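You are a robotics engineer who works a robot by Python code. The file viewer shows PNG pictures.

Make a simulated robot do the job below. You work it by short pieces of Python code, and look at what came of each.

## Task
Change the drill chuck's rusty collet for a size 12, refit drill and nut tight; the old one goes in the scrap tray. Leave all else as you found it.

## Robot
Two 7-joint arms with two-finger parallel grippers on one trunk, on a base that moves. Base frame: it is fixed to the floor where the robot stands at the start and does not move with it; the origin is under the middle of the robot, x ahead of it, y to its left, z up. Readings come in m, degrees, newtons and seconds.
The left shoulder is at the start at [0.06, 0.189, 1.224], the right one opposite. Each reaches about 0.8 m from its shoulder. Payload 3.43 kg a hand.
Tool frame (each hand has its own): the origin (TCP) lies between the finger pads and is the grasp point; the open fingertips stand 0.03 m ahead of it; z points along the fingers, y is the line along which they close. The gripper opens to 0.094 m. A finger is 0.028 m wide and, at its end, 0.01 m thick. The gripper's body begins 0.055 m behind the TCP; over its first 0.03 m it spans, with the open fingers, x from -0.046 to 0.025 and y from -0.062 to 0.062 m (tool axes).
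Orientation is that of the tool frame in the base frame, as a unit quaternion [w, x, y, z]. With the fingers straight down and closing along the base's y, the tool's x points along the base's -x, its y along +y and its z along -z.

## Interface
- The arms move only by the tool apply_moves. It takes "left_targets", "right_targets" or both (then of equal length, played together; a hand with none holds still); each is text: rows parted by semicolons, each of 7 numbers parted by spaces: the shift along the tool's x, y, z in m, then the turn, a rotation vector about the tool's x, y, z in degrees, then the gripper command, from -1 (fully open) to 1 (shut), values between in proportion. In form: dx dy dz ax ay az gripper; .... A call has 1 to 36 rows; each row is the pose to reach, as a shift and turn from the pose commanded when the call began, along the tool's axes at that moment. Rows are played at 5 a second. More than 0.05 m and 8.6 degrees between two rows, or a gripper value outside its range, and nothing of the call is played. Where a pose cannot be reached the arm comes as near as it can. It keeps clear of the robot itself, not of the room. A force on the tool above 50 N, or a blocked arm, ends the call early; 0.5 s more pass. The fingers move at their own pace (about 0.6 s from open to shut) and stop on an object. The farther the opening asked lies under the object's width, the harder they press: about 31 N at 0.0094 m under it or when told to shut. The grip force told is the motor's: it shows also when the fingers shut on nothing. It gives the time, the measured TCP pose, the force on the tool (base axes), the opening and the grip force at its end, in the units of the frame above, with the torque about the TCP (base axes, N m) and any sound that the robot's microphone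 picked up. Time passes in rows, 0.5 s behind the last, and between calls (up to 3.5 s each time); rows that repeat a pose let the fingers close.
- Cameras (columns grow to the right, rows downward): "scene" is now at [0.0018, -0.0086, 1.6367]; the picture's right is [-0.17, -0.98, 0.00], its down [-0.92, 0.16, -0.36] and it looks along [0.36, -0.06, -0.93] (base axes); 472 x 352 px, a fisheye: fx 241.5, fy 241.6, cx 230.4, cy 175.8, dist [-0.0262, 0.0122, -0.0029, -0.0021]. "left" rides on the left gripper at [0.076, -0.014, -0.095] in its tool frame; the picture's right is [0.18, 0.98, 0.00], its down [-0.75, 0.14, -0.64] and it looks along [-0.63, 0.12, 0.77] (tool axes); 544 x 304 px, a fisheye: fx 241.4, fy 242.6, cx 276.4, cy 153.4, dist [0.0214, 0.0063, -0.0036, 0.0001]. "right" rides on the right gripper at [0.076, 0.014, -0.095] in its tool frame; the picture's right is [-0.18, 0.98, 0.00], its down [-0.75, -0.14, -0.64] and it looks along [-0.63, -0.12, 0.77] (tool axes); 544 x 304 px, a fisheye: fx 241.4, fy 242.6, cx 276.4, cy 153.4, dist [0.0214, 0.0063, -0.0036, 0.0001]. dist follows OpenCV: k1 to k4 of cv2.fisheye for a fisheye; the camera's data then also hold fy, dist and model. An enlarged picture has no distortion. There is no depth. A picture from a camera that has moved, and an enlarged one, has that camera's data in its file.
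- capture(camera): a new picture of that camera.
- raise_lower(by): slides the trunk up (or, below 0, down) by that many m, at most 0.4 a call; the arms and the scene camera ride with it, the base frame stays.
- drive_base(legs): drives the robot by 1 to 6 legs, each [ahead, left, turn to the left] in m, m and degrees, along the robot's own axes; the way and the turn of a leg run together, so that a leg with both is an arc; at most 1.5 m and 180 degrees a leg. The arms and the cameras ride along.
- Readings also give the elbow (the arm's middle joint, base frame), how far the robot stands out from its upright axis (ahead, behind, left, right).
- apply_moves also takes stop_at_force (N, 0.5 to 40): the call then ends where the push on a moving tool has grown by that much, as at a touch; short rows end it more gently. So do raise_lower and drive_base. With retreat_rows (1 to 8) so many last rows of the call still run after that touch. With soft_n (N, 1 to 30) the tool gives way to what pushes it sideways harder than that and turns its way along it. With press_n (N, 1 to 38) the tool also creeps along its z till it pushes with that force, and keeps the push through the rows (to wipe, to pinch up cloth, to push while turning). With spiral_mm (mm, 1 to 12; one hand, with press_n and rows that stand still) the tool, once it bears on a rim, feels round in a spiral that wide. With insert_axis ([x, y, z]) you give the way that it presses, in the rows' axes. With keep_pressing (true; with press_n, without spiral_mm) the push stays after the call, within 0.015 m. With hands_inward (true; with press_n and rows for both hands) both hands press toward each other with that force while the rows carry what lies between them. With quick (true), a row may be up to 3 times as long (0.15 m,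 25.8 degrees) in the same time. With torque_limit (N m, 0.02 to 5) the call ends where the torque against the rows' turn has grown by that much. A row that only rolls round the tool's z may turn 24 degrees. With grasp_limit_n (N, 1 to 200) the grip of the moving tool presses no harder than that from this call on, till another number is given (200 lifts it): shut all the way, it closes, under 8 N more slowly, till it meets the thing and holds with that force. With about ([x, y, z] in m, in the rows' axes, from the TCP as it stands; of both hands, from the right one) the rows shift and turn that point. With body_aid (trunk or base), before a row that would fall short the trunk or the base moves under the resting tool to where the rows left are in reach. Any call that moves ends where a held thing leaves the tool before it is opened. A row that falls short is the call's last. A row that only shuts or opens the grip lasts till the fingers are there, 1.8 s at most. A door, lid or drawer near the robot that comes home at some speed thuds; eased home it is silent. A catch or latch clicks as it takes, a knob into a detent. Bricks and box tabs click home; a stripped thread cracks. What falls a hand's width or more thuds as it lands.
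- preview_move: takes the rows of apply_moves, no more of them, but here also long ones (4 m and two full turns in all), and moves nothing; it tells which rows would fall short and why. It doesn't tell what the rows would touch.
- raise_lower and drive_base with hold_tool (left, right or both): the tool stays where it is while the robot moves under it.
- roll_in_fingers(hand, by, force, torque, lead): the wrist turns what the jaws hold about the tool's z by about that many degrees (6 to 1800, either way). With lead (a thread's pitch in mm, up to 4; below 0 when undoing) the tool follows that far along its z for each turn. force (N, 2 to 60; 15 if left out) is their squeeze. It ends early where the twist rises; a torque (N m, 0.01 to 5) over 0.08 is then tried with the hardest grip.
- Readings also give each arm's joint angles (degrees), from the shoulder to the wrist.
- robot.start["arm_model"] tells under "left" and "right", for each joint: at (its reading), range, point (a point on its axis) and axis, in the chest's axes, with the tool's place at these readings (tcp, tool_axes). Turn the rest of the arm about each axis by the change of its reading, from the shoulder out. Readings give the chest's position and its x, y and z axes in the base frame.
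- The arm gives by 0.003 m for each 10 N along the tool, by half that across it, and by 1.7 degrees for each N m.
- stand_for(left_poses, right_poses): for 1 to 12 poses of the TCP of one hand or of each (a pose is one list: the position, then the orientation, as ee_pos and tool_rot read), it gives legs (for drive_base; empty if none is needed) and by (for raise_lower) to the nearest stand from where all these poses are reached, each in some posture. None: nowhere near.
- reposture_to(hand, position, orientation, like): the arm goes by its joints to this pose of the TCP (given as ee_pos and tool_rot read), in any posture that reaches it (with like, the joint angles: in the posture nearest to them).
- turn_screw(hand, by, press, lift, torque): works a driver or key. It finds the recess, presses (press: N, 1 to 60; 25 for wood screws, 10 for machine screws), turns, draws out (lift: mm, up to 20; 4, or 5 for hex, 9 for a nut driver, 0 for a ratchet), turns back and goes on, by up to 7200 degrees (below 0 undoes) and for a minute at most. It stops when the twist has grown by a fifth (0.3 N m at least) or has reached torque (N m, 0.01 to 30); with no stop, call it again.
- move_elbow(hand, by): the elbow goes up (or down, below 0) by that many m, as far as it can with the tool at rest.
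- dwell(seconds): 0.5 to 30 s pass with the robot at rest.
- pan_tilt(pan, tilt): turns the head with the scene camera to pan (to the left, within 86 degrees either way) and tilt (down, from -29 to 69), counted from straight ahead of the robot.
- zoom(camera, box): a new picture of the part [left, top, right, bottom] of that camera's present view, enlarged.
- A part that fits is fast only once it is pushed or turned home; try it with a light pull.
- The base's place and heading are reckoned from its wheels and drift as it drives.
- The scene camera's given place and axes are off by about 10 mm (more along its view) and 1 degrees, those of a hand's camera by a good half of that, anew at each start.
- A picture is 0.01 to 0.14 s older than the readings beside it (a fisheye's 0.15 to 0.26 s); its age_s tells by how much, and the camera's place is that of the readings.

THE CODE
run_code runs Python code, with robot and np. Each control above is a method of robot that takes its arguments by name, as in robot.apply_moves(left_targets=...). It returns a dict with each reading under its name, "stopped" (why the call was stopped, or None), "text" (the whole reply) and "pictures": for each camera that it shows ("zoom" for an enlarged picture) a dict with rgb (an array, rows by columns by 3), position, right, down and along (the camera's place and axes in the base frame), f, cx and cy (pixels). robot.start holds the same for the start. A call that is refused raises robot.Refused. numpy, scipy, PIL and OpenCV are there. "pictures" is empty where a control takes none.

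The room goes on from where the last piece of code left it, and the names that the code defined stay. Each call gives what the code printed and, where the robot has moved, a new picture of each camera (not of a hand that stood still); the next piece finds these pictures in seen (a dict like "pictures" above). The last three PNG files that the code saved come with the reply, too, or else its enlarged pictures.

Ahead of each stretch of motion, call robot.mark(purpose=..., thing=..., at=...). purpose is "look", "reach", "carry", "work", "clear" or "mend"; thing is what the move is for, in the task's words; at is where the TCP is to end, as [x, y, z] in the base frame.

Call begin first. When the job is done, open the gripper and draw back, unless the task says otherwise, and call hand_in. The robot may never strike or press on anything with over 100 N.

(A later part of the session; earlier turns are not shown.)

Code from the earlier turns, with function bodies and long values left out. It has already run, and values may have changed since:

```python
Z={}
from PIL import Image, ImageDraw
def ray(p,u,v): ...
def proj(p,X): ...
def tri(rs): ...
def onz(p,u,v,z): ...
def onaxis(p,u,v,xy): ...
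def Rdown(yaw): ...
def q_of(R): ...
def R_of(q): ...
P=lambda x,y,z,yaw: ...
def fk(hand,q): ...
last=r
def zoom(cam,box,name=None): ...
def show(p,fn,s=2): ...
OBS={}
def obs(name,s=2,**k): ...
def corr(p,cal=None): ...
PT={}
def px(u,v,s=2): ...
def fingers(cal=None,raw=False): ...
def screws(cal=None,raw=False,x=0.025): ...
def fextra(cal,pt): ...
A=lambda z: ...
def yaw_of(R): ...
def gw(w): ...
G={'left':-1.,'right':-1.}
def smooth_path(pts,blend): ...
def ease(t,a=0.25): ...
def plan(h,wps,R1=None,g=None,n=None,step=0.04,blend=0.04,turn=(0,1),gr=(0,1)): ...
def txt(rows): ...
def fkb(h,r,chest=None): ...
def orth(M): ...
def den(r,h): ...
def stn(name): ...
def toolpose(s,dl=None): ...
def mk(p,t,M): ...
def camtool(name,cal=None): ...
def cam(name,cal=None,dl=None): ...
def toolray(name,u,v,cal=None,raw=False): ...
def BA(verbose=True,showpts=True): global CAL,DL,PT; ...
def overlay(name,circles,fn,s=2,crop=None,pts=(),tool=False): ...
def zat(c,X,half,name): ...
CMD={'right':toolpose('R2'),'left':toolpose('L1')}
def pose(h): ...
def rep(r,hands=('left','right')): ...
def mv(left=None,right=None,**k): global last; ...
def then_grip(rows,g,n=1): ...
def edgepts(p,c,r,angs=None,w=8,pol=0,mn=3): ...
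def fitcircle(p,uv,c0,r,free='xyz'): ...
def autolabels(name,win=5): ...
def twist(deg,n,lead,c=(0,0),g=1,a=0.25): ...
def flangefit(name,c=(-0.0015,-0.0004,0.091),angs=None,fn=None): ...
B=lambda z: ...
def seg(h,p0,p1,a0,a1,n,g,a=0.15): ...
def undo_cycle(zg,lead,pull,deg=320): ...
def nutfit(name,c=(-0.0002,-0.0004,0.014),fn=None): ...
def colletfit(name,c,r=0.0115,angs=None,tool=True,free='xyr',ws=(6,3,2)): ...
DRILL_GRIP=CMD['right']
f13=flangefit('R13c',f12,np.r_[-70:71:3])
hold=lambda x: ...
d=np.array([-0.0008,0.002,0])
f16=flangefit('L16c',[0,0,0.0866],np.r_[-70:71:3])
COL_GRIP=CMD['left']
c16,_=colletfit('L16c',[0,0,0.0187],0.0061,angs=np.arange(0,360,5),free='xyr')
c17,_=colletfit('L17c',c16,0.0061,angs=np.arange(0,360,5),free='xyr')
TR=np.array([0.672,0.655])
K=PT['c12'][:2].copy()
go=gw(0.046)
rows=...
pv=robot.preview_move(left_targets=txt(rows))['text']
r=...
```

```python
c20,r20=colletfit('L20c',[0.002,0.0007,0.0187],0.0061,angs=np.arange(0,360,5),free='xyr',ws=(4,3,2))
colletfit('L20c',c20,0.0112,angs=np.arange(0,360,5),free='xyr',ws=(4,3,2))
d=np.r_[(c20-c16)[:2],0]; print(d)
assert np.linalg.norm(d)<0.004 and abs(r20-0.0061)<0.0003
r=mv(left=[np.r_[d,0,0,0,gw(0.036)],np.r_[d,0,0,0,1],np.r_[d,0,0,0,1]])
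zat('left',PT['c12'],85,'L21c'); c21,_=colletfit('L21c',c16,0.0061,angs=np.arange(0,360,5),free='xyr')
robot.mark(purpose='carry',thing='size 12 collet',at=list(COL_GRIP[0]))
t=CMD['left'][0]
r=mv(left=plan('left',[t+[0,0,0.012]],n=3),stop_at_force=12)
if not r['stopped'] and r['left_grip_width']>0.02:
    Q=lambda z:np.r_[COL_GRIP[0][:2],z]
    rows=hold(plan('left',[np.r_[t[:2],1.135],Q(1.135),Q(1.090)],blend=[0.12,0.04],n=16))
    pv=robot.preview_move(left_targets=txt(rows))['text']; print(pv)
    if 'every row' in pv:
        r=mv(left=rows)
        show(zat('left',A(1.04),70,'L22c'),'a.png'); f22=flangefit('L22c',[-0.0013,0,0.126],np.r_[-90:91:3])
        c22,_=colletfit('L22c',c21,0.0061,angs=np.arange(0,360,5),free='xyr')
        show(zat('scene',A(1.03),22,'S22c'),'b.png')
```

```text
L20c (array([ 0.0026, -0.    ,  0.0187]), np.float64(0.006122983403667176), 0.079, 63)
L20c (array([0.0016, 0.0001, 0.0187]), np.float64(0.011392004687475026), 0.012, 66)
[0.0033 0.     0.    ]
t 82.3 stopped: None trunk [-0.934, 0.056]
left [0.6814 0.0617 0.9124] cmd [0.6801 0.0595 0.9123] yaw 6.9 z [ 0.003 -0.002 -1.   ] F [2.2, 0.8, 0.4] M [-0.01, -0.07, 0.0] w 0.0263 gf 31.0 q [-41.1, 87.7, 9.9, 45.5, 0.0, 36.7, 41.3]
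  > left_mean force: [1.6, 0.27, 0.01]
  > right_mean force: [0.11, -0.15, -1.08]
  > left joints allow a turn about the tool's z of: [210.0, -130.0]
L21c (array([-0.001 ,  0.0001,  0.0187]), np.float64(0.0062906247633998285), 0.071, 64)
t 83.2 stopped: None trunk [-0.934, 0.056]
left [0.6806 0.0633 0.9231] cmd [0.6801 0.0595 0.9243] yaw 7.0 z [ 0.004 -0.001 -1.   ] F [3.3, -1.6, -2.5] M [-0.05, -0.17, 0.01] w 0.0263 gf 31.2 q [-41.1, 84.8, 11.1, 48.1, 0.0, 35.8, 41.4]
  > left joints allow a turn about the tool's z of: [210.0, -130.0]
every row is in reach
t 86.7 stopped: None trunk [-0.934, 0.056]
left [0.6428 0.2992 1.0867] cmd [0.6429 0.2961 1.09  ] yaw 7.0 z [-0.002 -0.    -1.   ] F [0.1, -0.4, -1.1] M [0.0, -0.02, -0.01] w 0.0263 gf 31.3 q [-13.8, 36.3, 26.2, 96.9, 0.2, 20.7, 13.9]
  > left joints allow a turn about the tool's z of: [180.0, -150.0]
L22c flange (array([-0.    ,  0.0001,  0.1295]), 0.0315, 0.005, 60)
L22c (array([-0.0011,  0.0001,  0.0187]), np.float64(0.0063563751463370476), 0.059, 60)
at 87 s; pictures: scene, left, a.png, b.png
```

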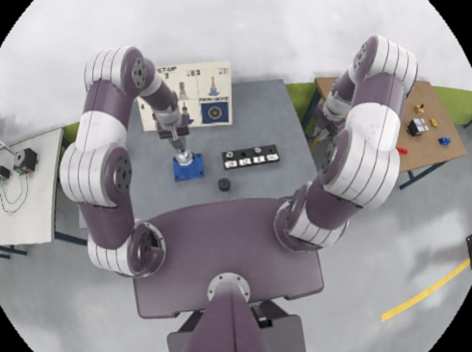

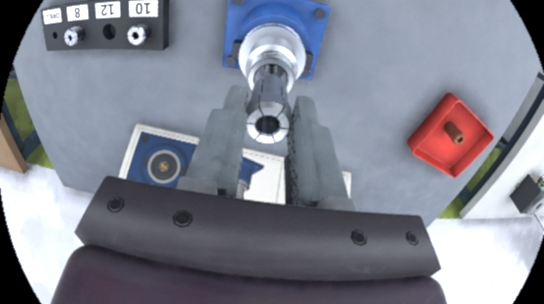

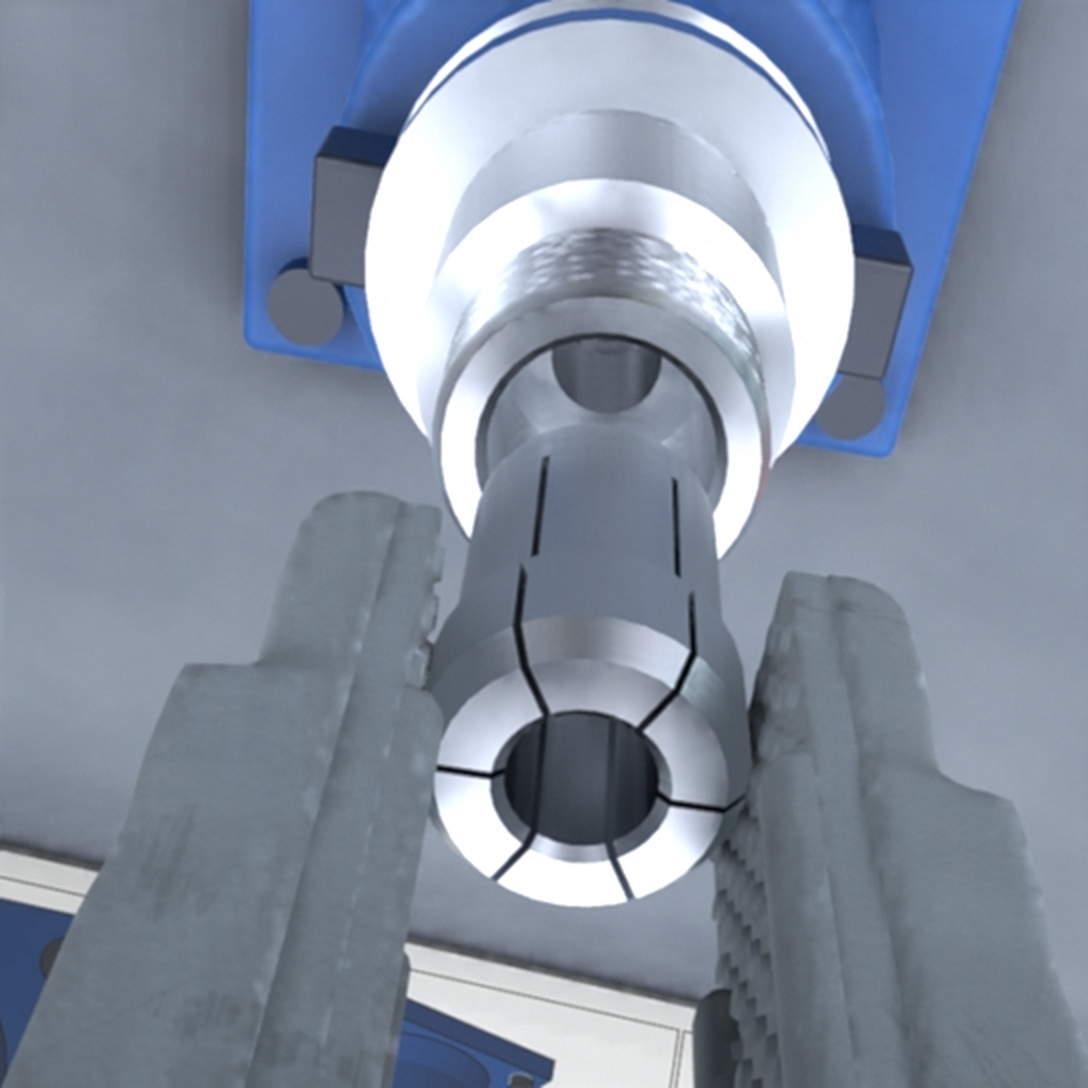

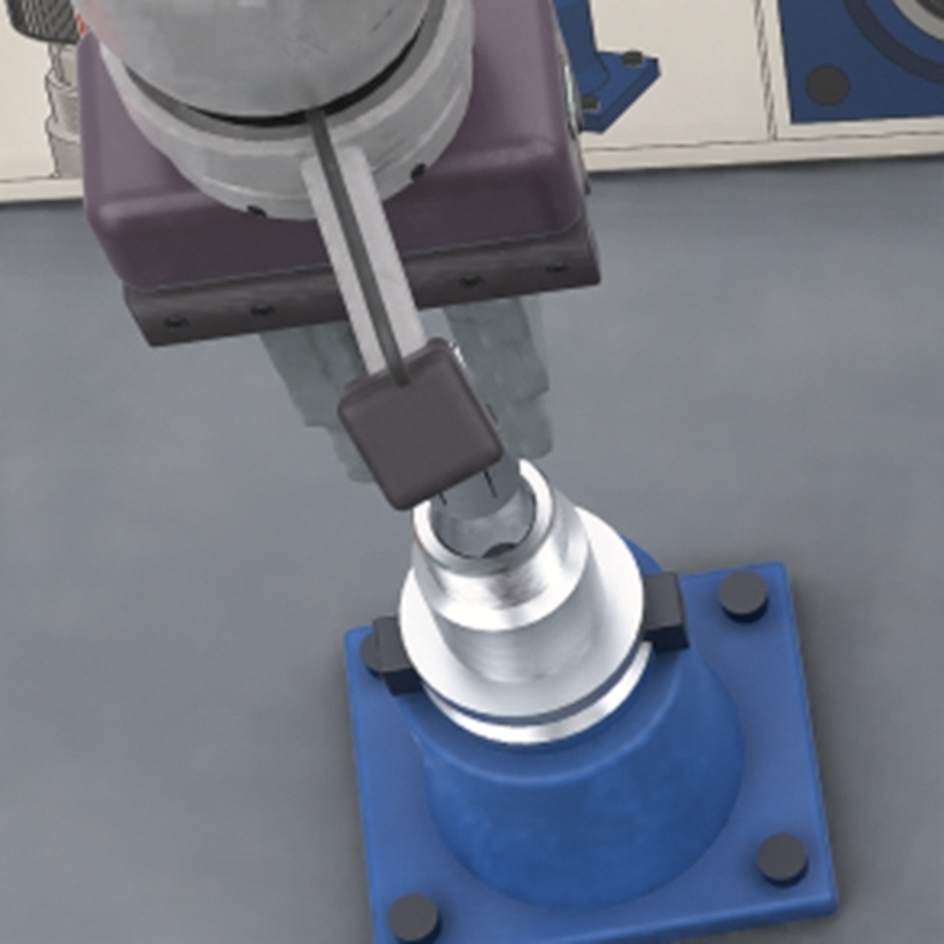

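```python
print(last['left_ee_pos'],last['chest position'],fk('left',last['left_joint angles'])[0],Z['L22c']['age_s'])
for n in('L19c','L22c'):
    colletfit(n,[-0.0015,0,0.0187],0.0114,angs=np.r_[-50:51:4,130:231:4],free='xyr',ws=(6,3,2))
o,d=toolray('L19c',578,425); print('old end',o+d*((0.0617-o[2])/d[2]))
o,d=toolray('L22c',603,423); print('new end',o+d*((0.0617-o[2])/d[2]))
for n,uvs in (('L19c',[(539,454),(642,473),(531,532),(644,549)]),('L22c',[(546,457),(675,478),(536,554),(677,575)])):
    for uv,z in zip(uvs,[.055,.055,.034,.034]):
        o,d=toolray(n,*uv); print(n,o+d*((z-o[2])/d[2]))
h22,_=colletfit('L22c',f22-[0,0,.053],0.01674,angs=np.r_[-110:111:4],free='xyz',ws=(4,3,2))
colletfit('L22c',h22,0.013,angs=np.r_[-100:101:4],free='xyr',ws=(4,3,2))
colletfit('L16c',f16-[0,0,.053],0.01674,angs=np.r_[-50:51:3],free='xy',ws=(4,3,2))
zat('left',PT['c12'],68,'L22r'); autolabels('L22r'); obs('L22c',bFR=(305,306)); OBS['L22c']['a_fl']=tuple(proj(camtool('L22c'),f22)); BA(showpts=False); print(toolpose('L22'))
overlay('L22c',[(h22,0.01674),(f22,0.0315),([-0.0015,0,0.0617],0.0115)],'a.png',tool=True,s=3,crop=[250,0,950,700])
```

```text
[0.6448, 0.2981, 1.0879] [0.2318, 0.1502, 1.3641] [ 0.4264  0.0973 -0.2747] 0.236
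L19c (array([-0.0014,  0.    ,  0.0187]), np.float64(0.011409566582968636), 0.053, 52)
L22c (array([-0.002 ,  0.0002,  0.0187]), np.float64(0.011703068042639332), 0.004, 51)
old end [ 0.0111 -0.0017  0.0617]
new end [ 0.0104 -0.0011  0.0617]
L19c [ 0.0096 -0.0058  0.055 ]
L19c [0.0096 0.0062 0.055 ]
L19c [ 0.0102 -0.0057  0.034 ]
L19c [0.0106 0.0059 0.034 ]
L22c [ 0.0089 -0.0059  0.055 ]
L22c [0.0092 0.006  0.055 ]
L22c [ 0.0097 -0.0059  0.034 ]
L22c [0.01   0.0058 0.034 ]
L22c (array([0.0006, 0.0001, 0.0762]), 0.01674, 0.029, 51)
L22c (array([0.0006, 0.0001, 0.0762]), np.float64(0.013207075595777487), 0.003, 51)
L16c (array([-0.0011,  0.0001,  0.0343]), 0.01674, 0.003, 34)
L22r labels 2 of 8 shift [ 1.3109 -0.9857]
L1c 0.35; R1c 0.18; R1r 0.21; S1r 0.22; S1c 0.2; L1r 0.36; R2c 0.18; R2r 0.19; S2c 0.19; R3c 0.12; R3r 0.14; R5c 0.23; R5r 0.24; L11c 0.14; L15r 0.13; L15c 0.05; S12n 0.16; L22r 0.86; L22c 0.54; 
left [4.7 1.7 5.6] [-0.33 -0.14 -0.26]
right [ 3.7 -0.9  0.4] [ 0.24 -0.08 -0.96]
scene [-2.2 -1.9 -8.1] [ 0.15 -0.   -0.79]
L1 [0.5139 0.6465 1.3094] [0.6 0.2 0.2] [-0.03  0.04  0.07]
L11 [0.5129 0.6461 1.3097] [-0.3 -0.8  0. ] [ 0.01 -0.    0.08]
L15 [0.6418 0.2945 1.0508] [-0.2 -2.3 -0.2] [0.07 0.01 0.07]
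L22 [0.6451 0.2969 1.0859] [ 2.2 -2.3 -0.8] [ 0.07 -0.02 -0.19]
R1 [0.5099 0.2017 1.2904] [0.1 0.9 0.7] [-0.02 -0.05  0.1 ]
R2 [0.6422 0.2958 1.1508] [-0.1  2.4  0.5] [-0.15  0.07 -0.01]
R3 [0.6416 0.2967 1.0548] [-1.3  1.3  0. ] [-0.08  0.01 -0.09]
R5 [0.6438 0.297  1.0553] [-0.9  0.6 -0.4] [-0.14 -0.06 -0.01]
(array([0.6451, 0.2969, 1.0859]), array([[-0.993 , -0.1183, -0.0013],
       [-0.1183,  0.993 ,  0.0008],
       [ 0.0012,  0.0009, -1.    ]]))
at 87 s; pictures: a.png
```

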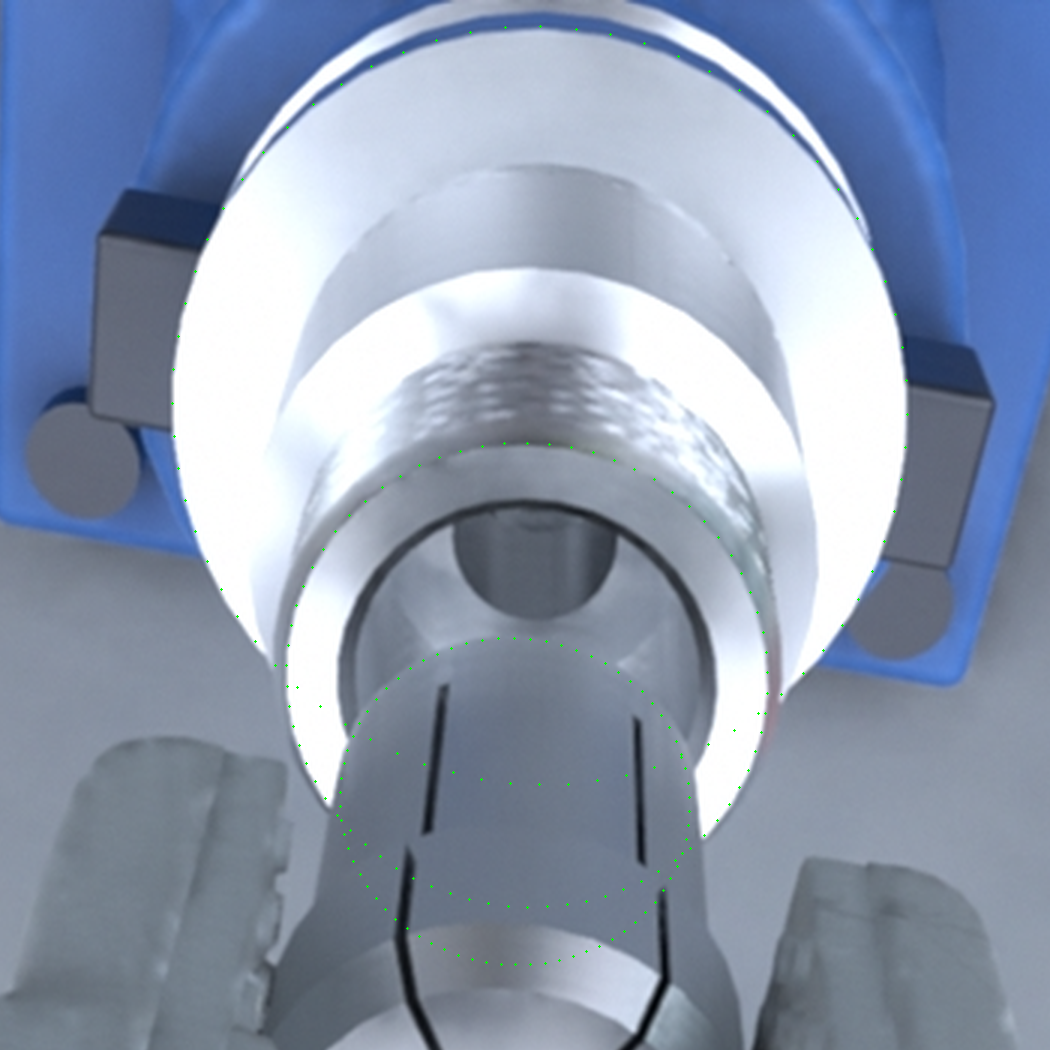

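```python
OBS.pop('L22r');OBS.pop('L22c'); BA(False)
print(robot.capture(camera='left')['text'])
show(zat('left',A(1.04),70,'L23c'),'a.png'); print(Z['L23c']['age_s'],Z['L23c']['position'],Z['L22c']['position'])
f23=flangefit('L23c',[-0.001,0,0.126],np.r_[-90:91:3])
h23,_=colletfit('L23c',f23-[0,0,.053],0.0132,angs=np.r_[-100:101:4],free='xyz',ws=(4,3,2))
```

```text
taken
0.236 [0.5721 0.275  1.1817] [0.5721 0.275  1.1817]
L23c flange (array([-0.    ,  0.0001,  0.1295]), 0.0315, 0.005, 60)
L23c (array([0.0007, 0.0001, 0.0761]), 0.0132, 0.002, 51)
at 87 s; pictures: a.png
```

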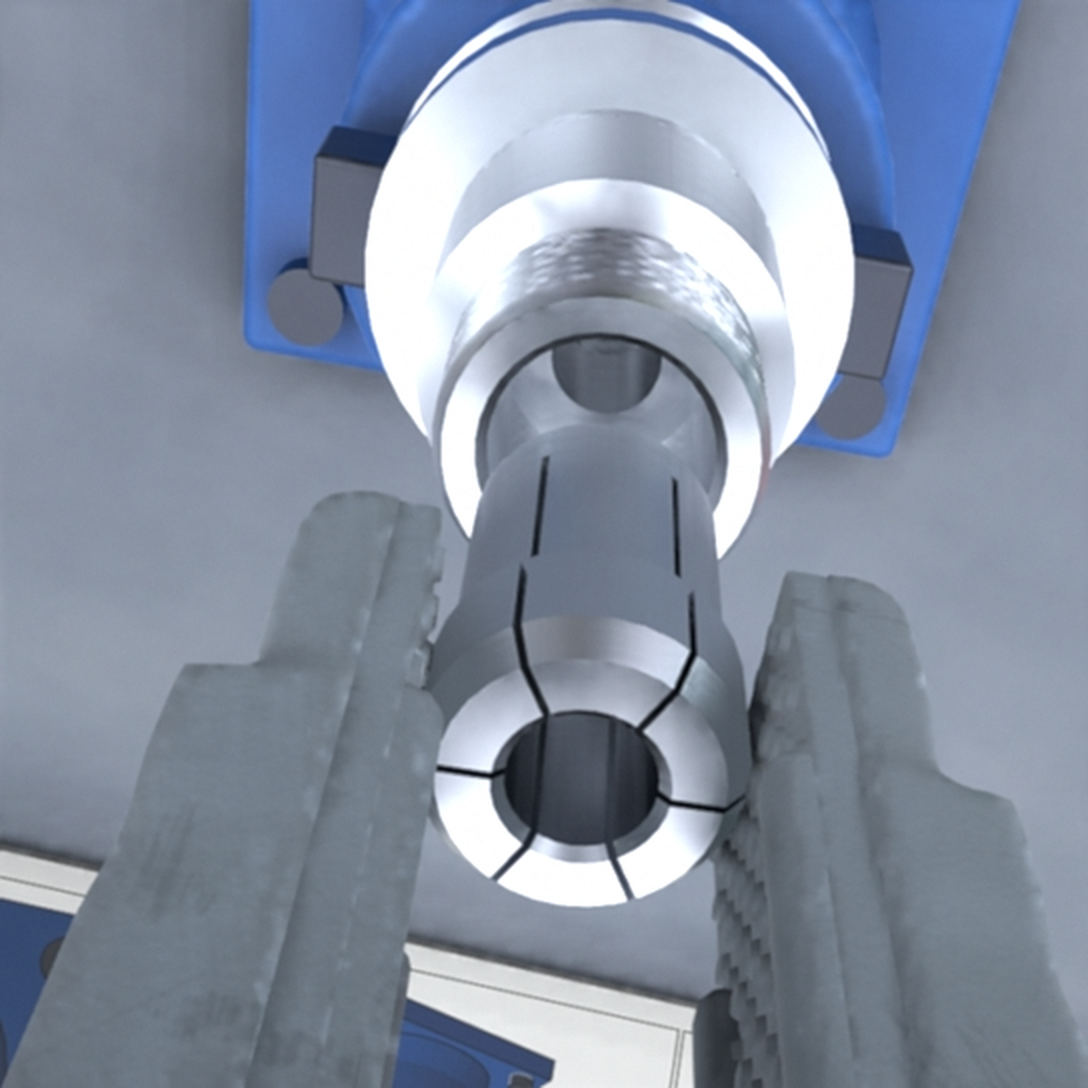

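```python
t,R=CMD['left']
r=mv(left=hold(plan('left',[t+R@np.array([0.0008,0,0.007])],n=3)))
show(zat('left',A(1.04),70,'L24c'),'a.png')
f24=flangefit('L24c',[-0.001,0,0.119],np.r_[-90:91:3])
h24,_=colletfit('L24c',f24-[0,0,.053],0.0132,angs=np.r_[-80:81:4],free='xy',ws=(4,3,2))
```

```text
t 87.7 stopped: None trunk [-0.934, 0.056]
left [0.6436 0.2988 1.0807] cmd [0.6421 0.296  1.083 ] yaw 7.0 z [ 0.001 -0.    -1.   ] F [-0.8, -0.7, -1.5] M [0.02, -0.02, 0.02] w 0.0263 gf 30.9 q [-13.8, 37.2, 26.5, 96.3, 0.2, 19.9, 13.9]
  > left joints allow a turn about the tool's z of: [180.0, -150.0]
L24c flange (array([-0.0006, -0.0009,  0.1192]), 0.0315, 0.048, 61)
L24c (array([-0.0002, -0.0009,  0.0662]), 0.0132, 0.001, 41)
at 88 s; pictures: scene, left, a.png
```

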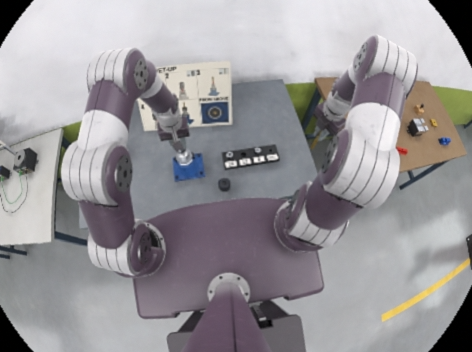

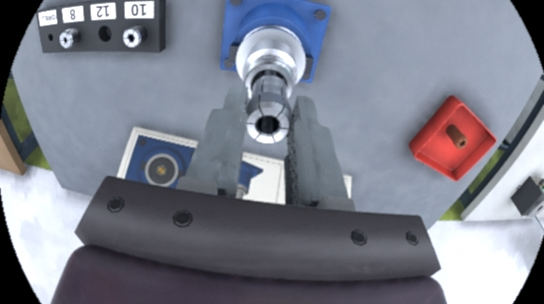

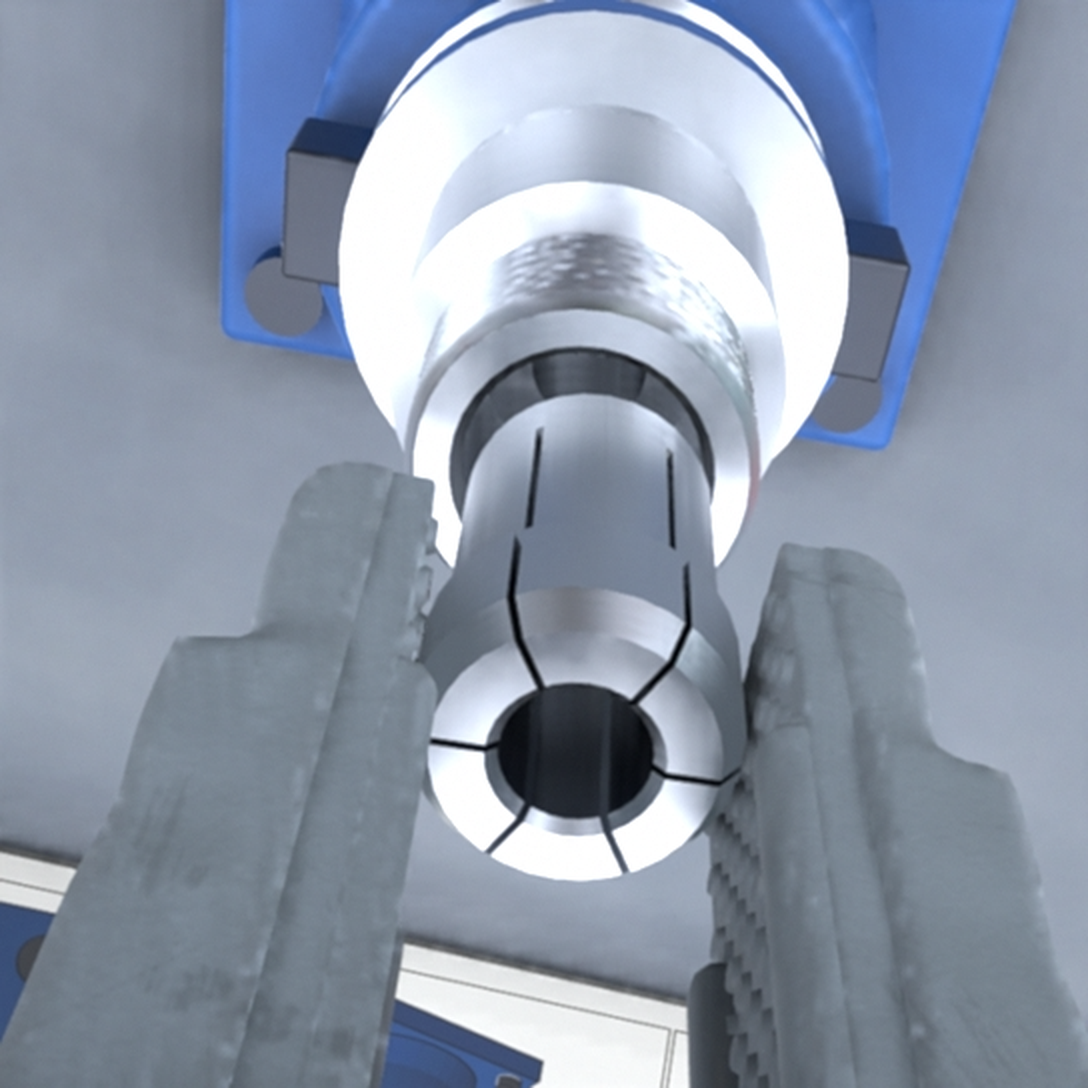

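```python
d=np.array([0.0012,-0.0009])
rows=[np.r_[d,0.0005,0,0,0,1]]+[np.r_[d,z,0,0,0,1] for z in (0.002,0.005,0.009,0.014,0.019,0.024,0.028,0.031,0.033,0.035,0.037)]
r=mv(left=rows,stop_at_force=8)
show(zat('left',A(1.0),85,'L25c'),'a.png')
f25=flangefit('L25c',[-0.0015,0,den(last,'left')[0][2]-0.9635],np.r_[-70:71:3]); print(f16)
colletfit('L25c',[-0.002,0,0.0187],0.0117,angs=np.r_[-50:51:4,130:231:4],free='xyr',ws=(6,3,2))
```

```text
t 90.7 stopped: stopped in row 12 (left hand): the force on the tool changed by as much as was asked; the commanded pose now lies on the row's line, as far along as the tool got trunk [-0.937, 0.053]
left [0.6419 0.2985 1.0492] cmd [0.6419 0.2985 1.0492] yaw 7.0 z [-0.001 -0.001 -1.   ] F [0.4, -0.5, -0.3] M [0.0, 0.01, -0.06] w 0.0263 gf 31.5 q [-13.9, 42.1, 28.0, 93.4, 0.4, 16.5, 13.8]
  > left joints allow a turn about the tool's z of: [180.0, -150.0]
  > stopped in row 12 (left hand): the force on the tool changed by as much as was asked; the commanded pose now lies on the row's line, as far along as the tool got
L25c flange (array([-0.0016,  0.    ,  0.086 ]), 0.0315, 0.01, 47)
[-0.0013  0.0003  0.0873]
L25c (array([-0.002 ,  0.0002,  0.0187]), np.float64(0.01170295119525173), 0.006, 50)
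at 91 s; pictures: scene, left, a.png
```

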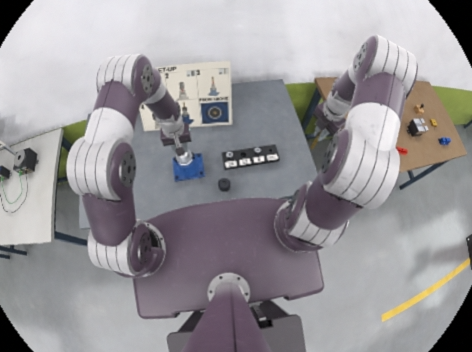

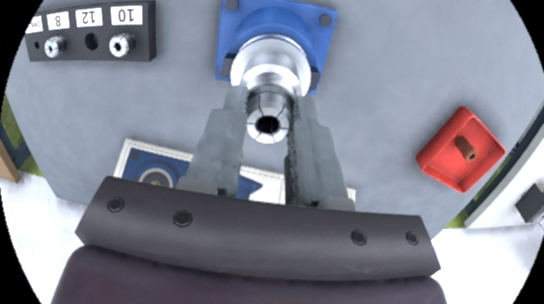

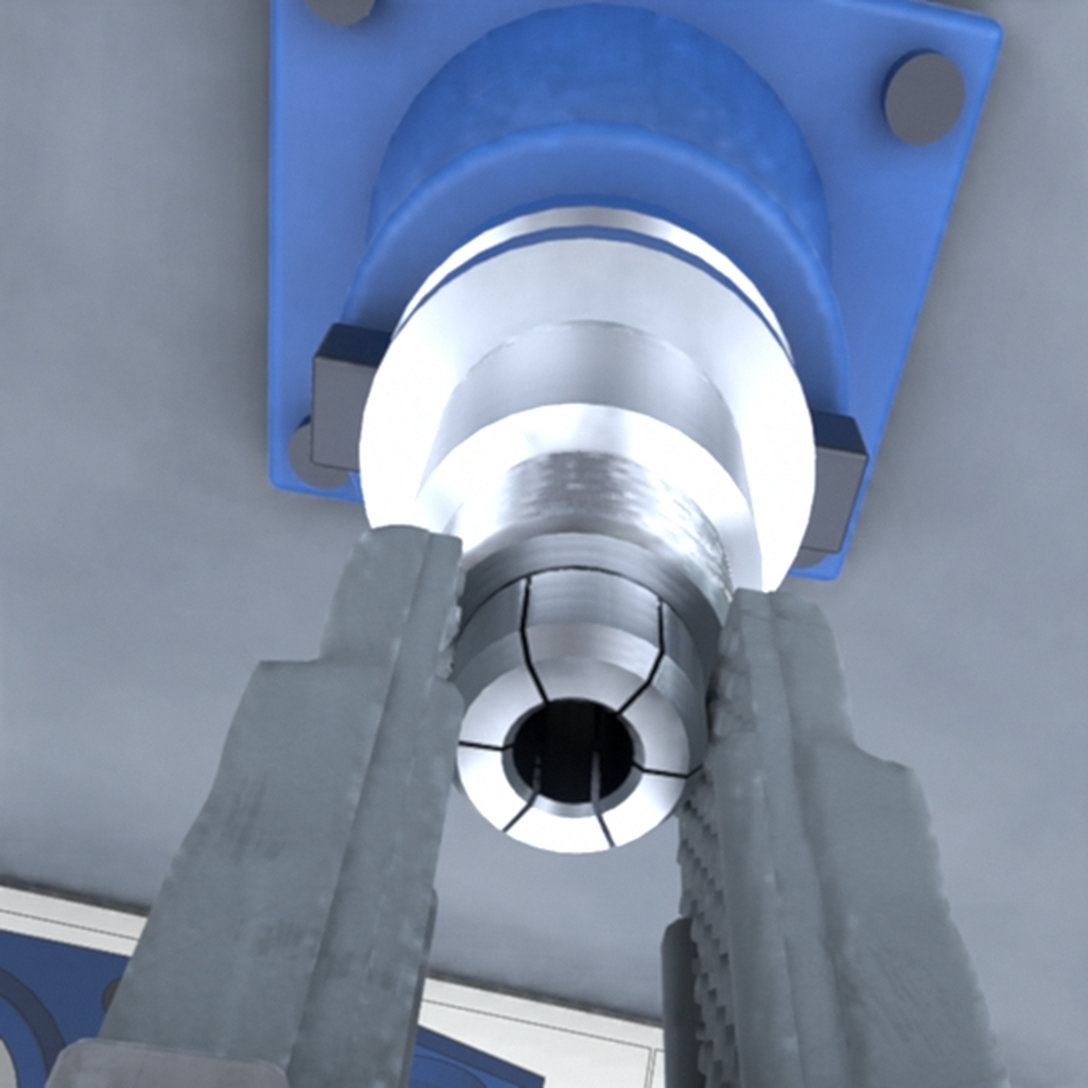

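```python
CMD['left']=(A(1.0495),COL_GRIP[1]); go=gw(0.046); G['left']=go
D=lambda z:np.r_[DRILL_GRIP[0][:2],z]
rl=np.vstack([np.r_[np.zeros(6),go],plan('left',[A(1.12),[0.53,0.61,1.23]],blend=0.045,n=14,g=-1,gr=(0.3,1))])
rr=plan('right',[D(1.185),D(1.166)],DRILL_GRIP[1],blend=0.018,n=19,turn=(0,0.93))
ex=[rr[-1]+[0,0,z,0,0,0,0] for z in (0.003,0.0055,0.007,0.0075,0.0075)]
rr=np.vstack([[np.r_[np.zeros(6),1]]*3,rr,ex])
rl=np.vstack([rl]+[rl[-1]]*(len(rr)-len(rl)))
pv=robot.preview_move(right_targets=txt(rr),left_targets=txt(rl))['text']; print(pv,len(rr))
if 'every row' in pv:
    robot.mark(purpose='carry',thing='drill',at=list(DRILL_GRIP[0]))
    r=mv(left=rl,right=rr)
    show(zat('right',A(1.02),48,'R26c'),'a.png'); f26=flangefit('R26c',[0,-0.0005,0.1945],np.r_[-100:101:3])
    show(zat('left',A(1.02),45,'L26c'),'b.png')
    show(zat('scene',A(1.03),22,'S26c'),'c.png')
```

```text
every row is in reach 27
t 97.1 stopped: None trunk [-0.937, 0.053]
left [0.5275 0.6091 1.2316] cmd [0.53 0.61 1.23] yaw 6.9 z [ 0.002  0.002 -1.   ] F [-0.3, -0.6, 0.1] M [0.02, 0.0, 0.02] w 0.094 gf 0.0 q [38.6, 17.6, 19.2, 103.7, 0.0, 39.4, -38.4]
right [0.6431 0.2987 1.1598] cmd [0.6436 0.2951 1.1585] yaw -179.9 z [-0.001  0.002 -1.   ] F [0.2, 0.5, -1.7] M [-0.02, 0.02, -0.01] w 0.0115 gf 31.0 q [-37.9, 35.7, 28.7, 70.5, 0.1, 45.1, -135.5]
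  > left joints allow a turn about the tool's z of: [130.0, -210.0]
  > right joints allow a turn about the tool's z of: [300.0, -30.0]
R26c flange (array([0.0077, 0.0055, 0.144 ]), 0.0315, 0.068, 17)
at 97 s; pictures: scene, right, left, a.png, b.png, c.png
```

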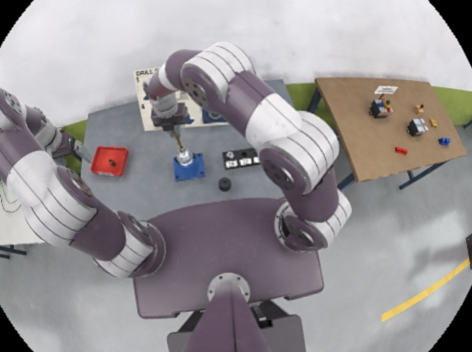

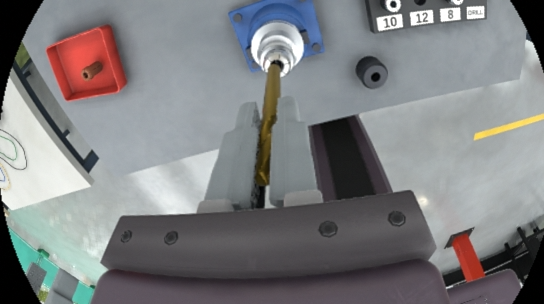

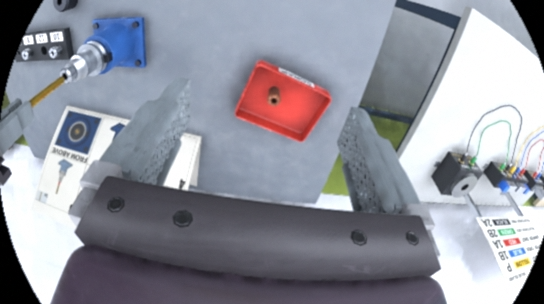

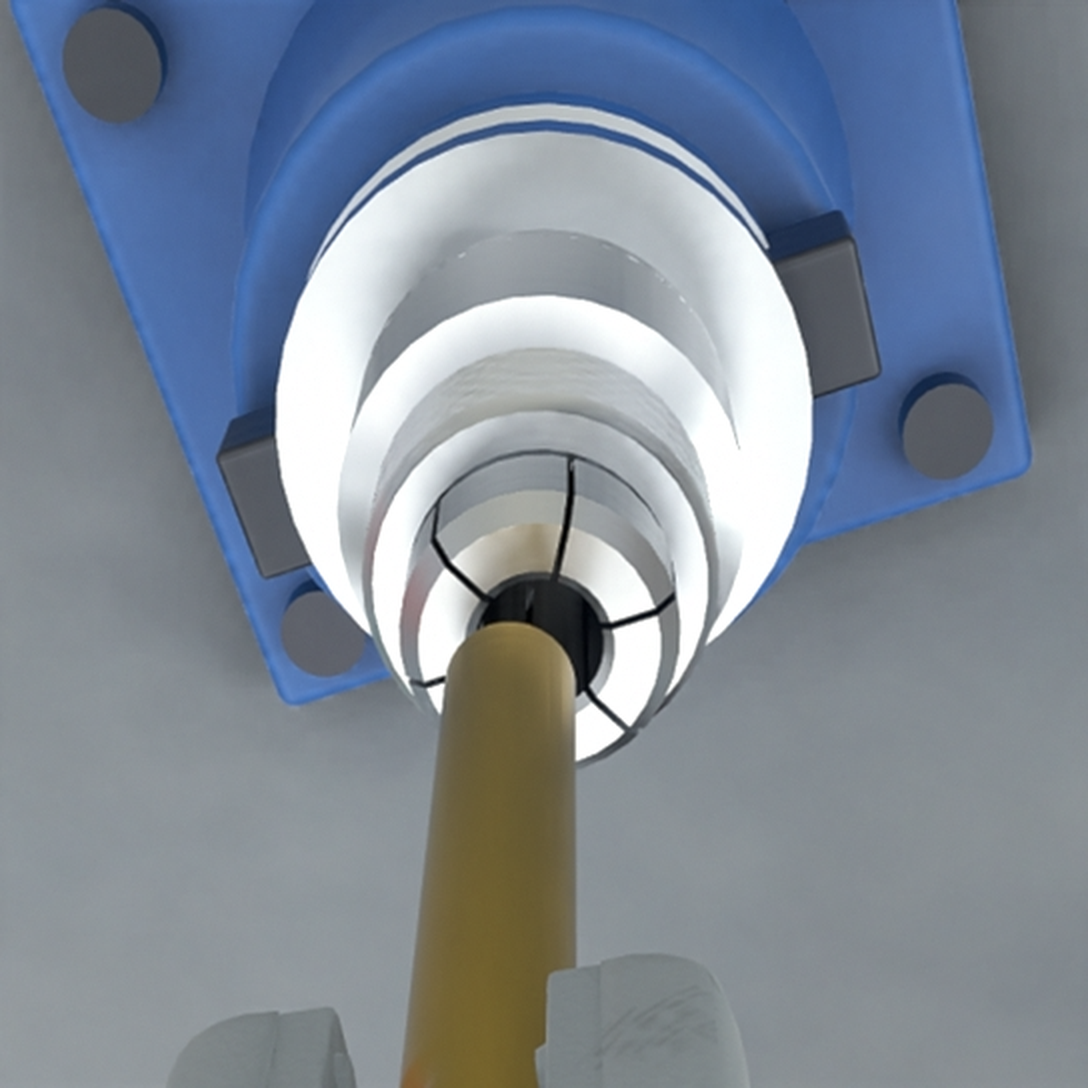

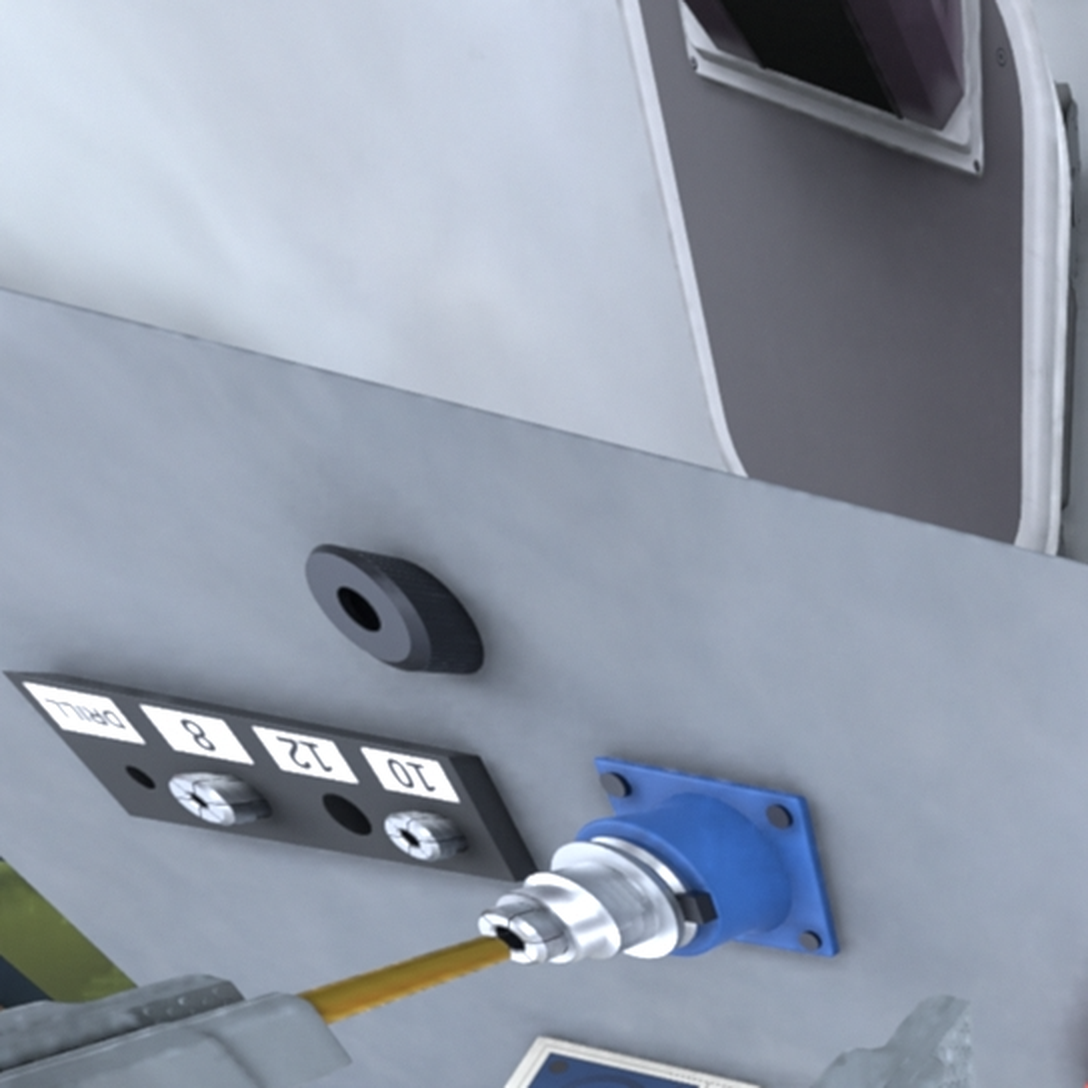

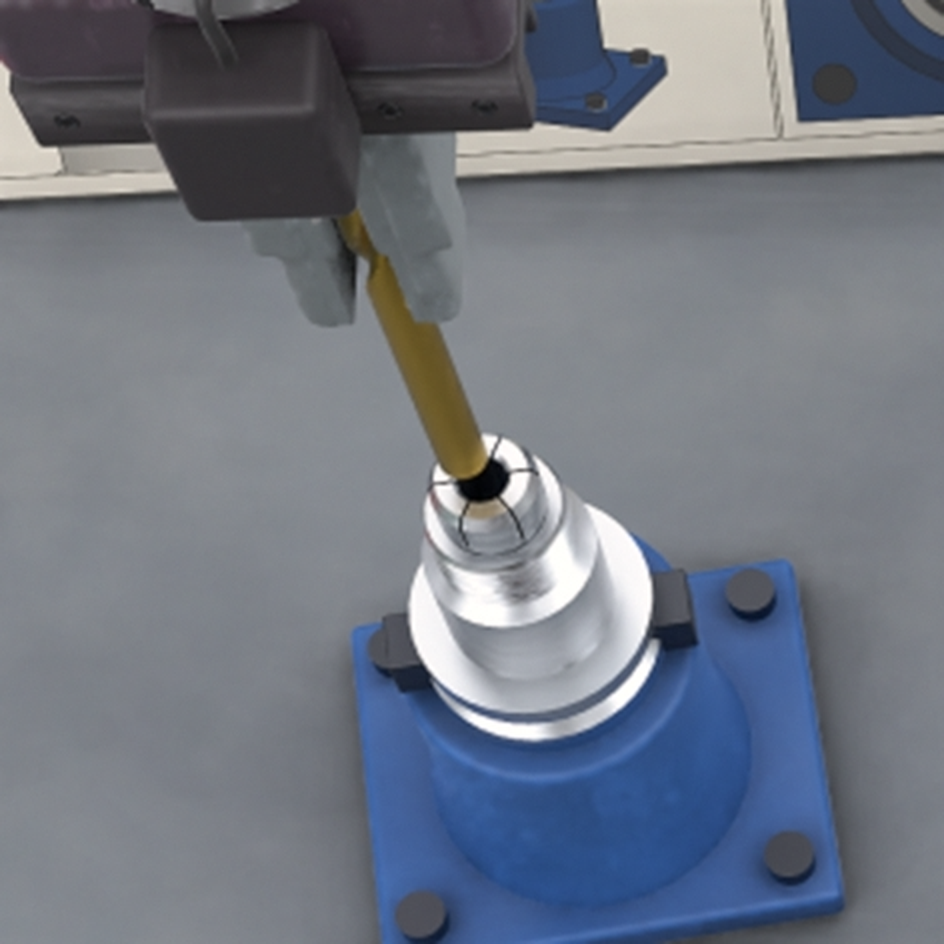

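```python
o,d=toolray('R26c',545,415); f0=o+d*((0.1955-o[2])/d[2]); print(f0)
f26=flangefit('R26c',f0,np.r_[-100:101:3])
f14=flangefit('R14c',[0,-0.0003,0.195],np.r_[-100:101:3])
b26,_=colletfit('R26c',f26-[0,0,0.0675],0.0116,angs=np.r_[-110:150:4],free='xyr',ws=(5,3,2))
colletfit('R26c',b26+[0,0,0.001],0.0062,angs=np.r_[30:125:4],free='xy',ws=(5,3,2))
b14,_=colletfit('R14c',f14-[0,0,0.0675],0.0116,angs=np.r_[-110:110:4],free='xy',ws=(3,2))
e26,_=colletfit('R26c',[-0.0003,-0.0003,0.116],0.006,angs=np.r_[-85:86:5],free='xy',ws=(5,3,2))
colletfit('R14c',e26,0.006,angs=np.r_[-85:86:5],free='xy',ws=(3,2))
colletfit('R26c',e26,0.006,angs=np.r_[-85:86:5],free='xyr',ws=(3,2))
colletfit('R13c',f13-[0,0,0.0675],0.0116,angs=np.r_[-90:50:4],free='xy',ws=(3,2))
# scene view of drill end against bore
p=cam('S26c'); print(onz(p,*px(483,481),1.031)); 
overlay('R26c',[(b26,0.0116),(e26,0.006),(f26,0.0315)],'a.png',tool=True,s=4,crop=[350,400,750,800])
im=Image.fromarray(Z['S26c']['rgb']).crop([200,195,285,280]).resize((850,850),Image.LANCZOS); im.save('b.png')
im=Image.fromarray(Z['L26c']['rgb']).crop([205,425,290,510]).resize((850,850),Image.LANCZOS); im.save('c.png')
```

```text
[0.0026 0.0029 0.1955]
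R26c flange (array([0.0003, 0.0023, 0.2102]), 0.0315, 0.041, 49)
R14c flange (array([ 0.    , -0.0016,  0.1963]), 0.0315, 0.008, 67)
R26c (array([0.0019, 0.0026, 0.1427]), np.float64(0.011298605569127184), 0.107, 34)
R26c (array([0.0032, 0.002 , 0.1437]), 0.0062, 0.077, 13)
R14c (array([-0.001 , -0.0016,  0.1288]), 0.0116, 0.037, 37)
R26c (array([ 0.0002, -0.0002,  0.116 ]), 0.006, 0.014, 34)
R14c (array([ 0.0003, -0.0003,  0.116 ]), 0.006, 0.017, 29)
R26c (array([ 0.0002, -0.0001,  0.116 ]), np.float64(0.006012388718449205), 0.015, 34)
R13c (array([-0.0005, -0.0001,  0.0531]), 0.0116, 0.115, 11)
[0.643  0.2962 1.031 ]
at 97 s; pictures: a.png, b.png, c.png
```

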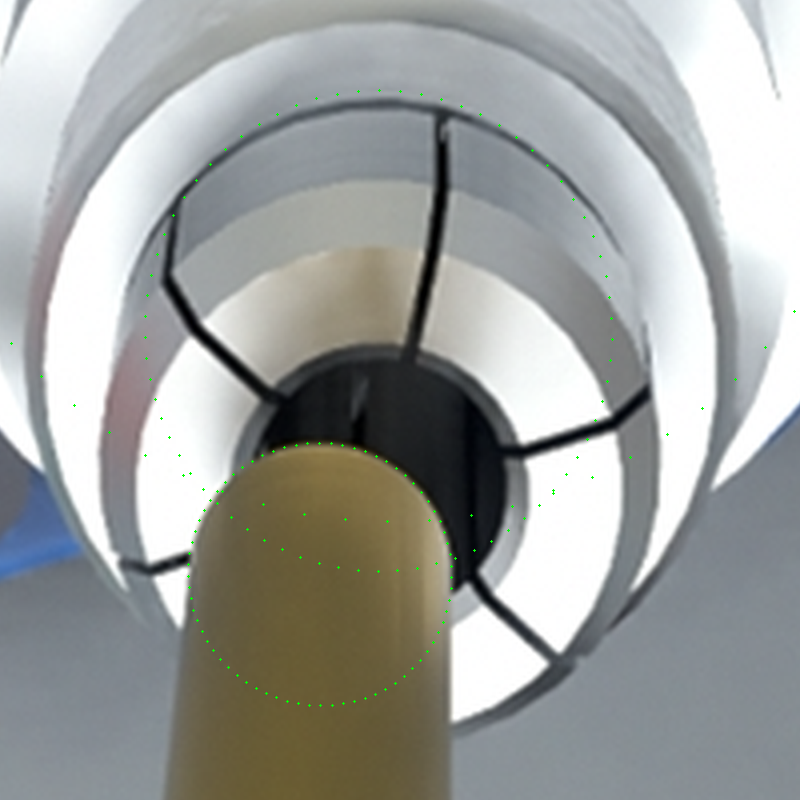

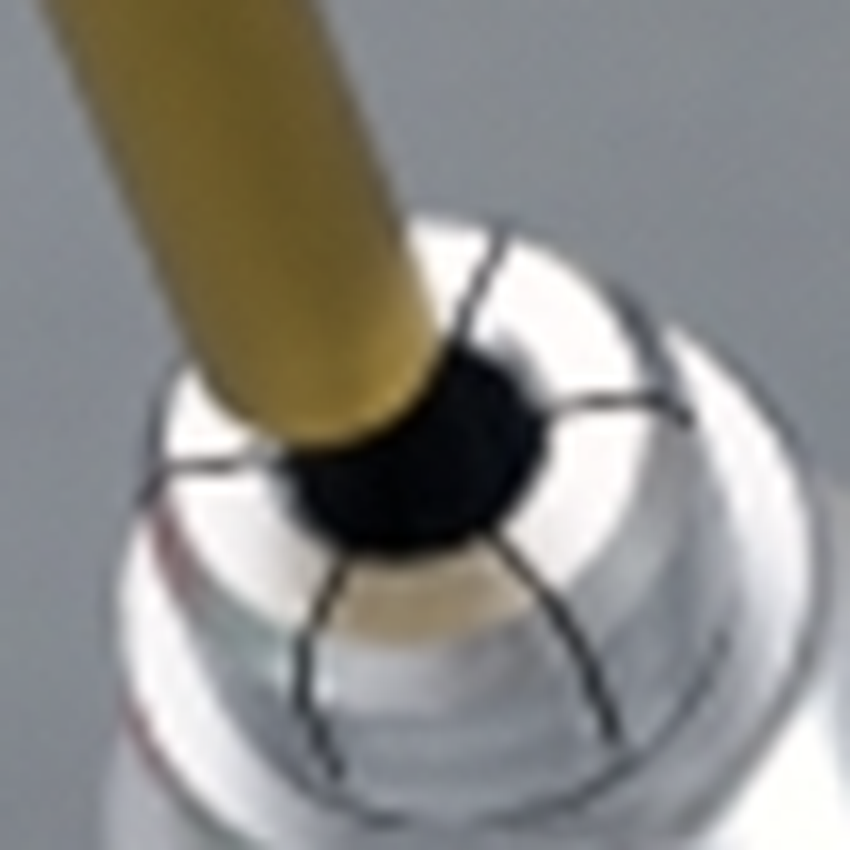

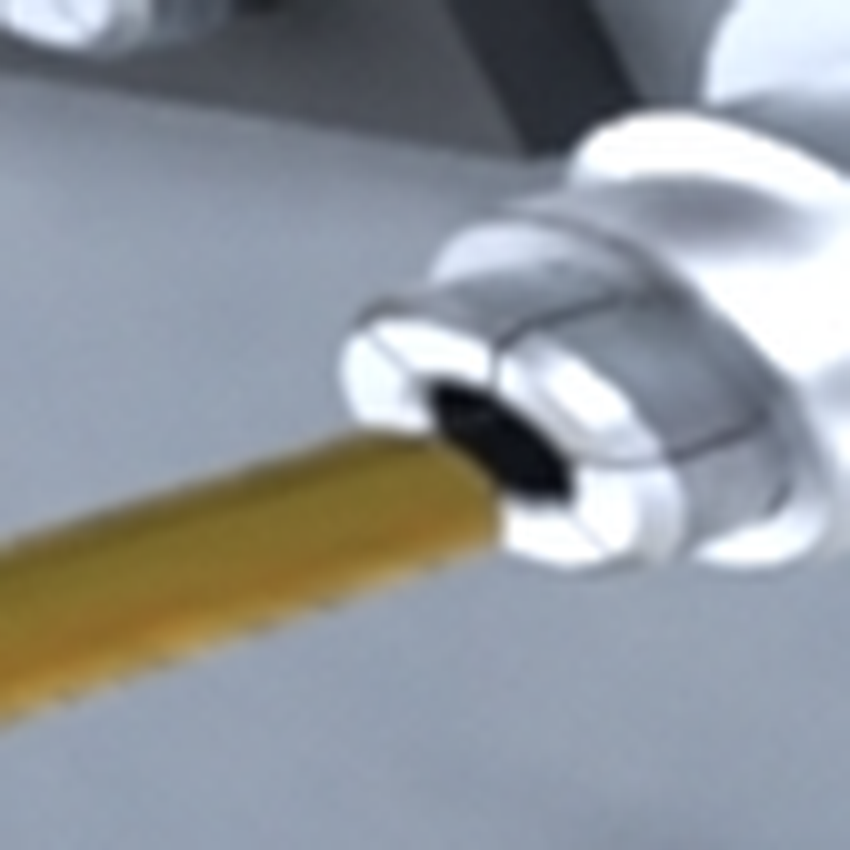

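```python
p=camtool('R26c')
f0=fitcircle(p,[px(545,131),px(277,425),px(813,400),px(320,262),px(750,232)],[0,0.003,0.195],0.0315)[0]; print(f0)
f26=flangefit('R26c',f0,np.r_[-100:101:3])
b0=fitcircle(p,[px(417.5,650),px(661,645),px(540,523.5)],f26-[0,0,0.0675],0.0116,'xy')[0]
b26,_=colletfit('R26c',b0,0.0116,angs=np.r_[-110:150:4],free='xyr',ws=(3,2))
colletfit('R26c',b26+[0,0,0.001],0.0062,angs=np.r_[30:125:4],free='xy',ws=(3,2))
overlay('R26c',[(b26,0.0116),(e26,0.006),(f26,0.0315)],'a.png',tool=True,s=3,crop=[250,100,850,800])
# independent check: drill axis (two edges) in left and scene pictures, against the bore
def c2(u,v,x0,y0): return (x0+(u+.5)/10-.5,y0+(v+.5)/10-.5)
for nm,x0,y0,bore,edges in (('L26c',205,425,(500,443),[((0,548),(340,436)),((0,728),(470,545))]),('S26c',200,195,(415,452),[((35,0),(190,360)),((312,0),(425,290))])):
    q=cam(nm); Bp=onz(q,*c2(*bore,x0,y0),1.0305); ns=[]
    for a,b in edges:
        n=np.cross(ray(q,*c2(*a,x0,y0))[1],ray(q,*c2(*b,x0,y0))[1]); ns.append(n/np.linalg.norm(n))
    n=(ns[0]+ns[1])/2; print(nm,'normal',n,'bore off the drill plane',n@(Bp-q['position']),'predicted',n@(CMD['right'][1]@np.r_[(b26-e26)[:2],0]))
```

```text
[-0.0001  0.0024  0.196 ]
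R26c flange (array([-0.0001,  0.0022,  0.1961]), 0.0315, 0.003, 67)
R26c (array([-0.001 ,  0.0022,  0.1286]), np.float64(0.0115838505349722), 0.005, 61)
R26c (array([-0.001 ,  0.0022,  0.1296]), 0.0062, 0.016, 23)
L26c normal [ 0.8396  0.5426 -0.0145] bore off the drill plane -0.00107355957280745 predicted -0.00232943382660652
S26c normal [-0.3616  0.9321 -0.0054] bore off the drill plane -0.0024398700653269893 predicted -0.0017384803317945766
at 97 s; pictures: a.png
```

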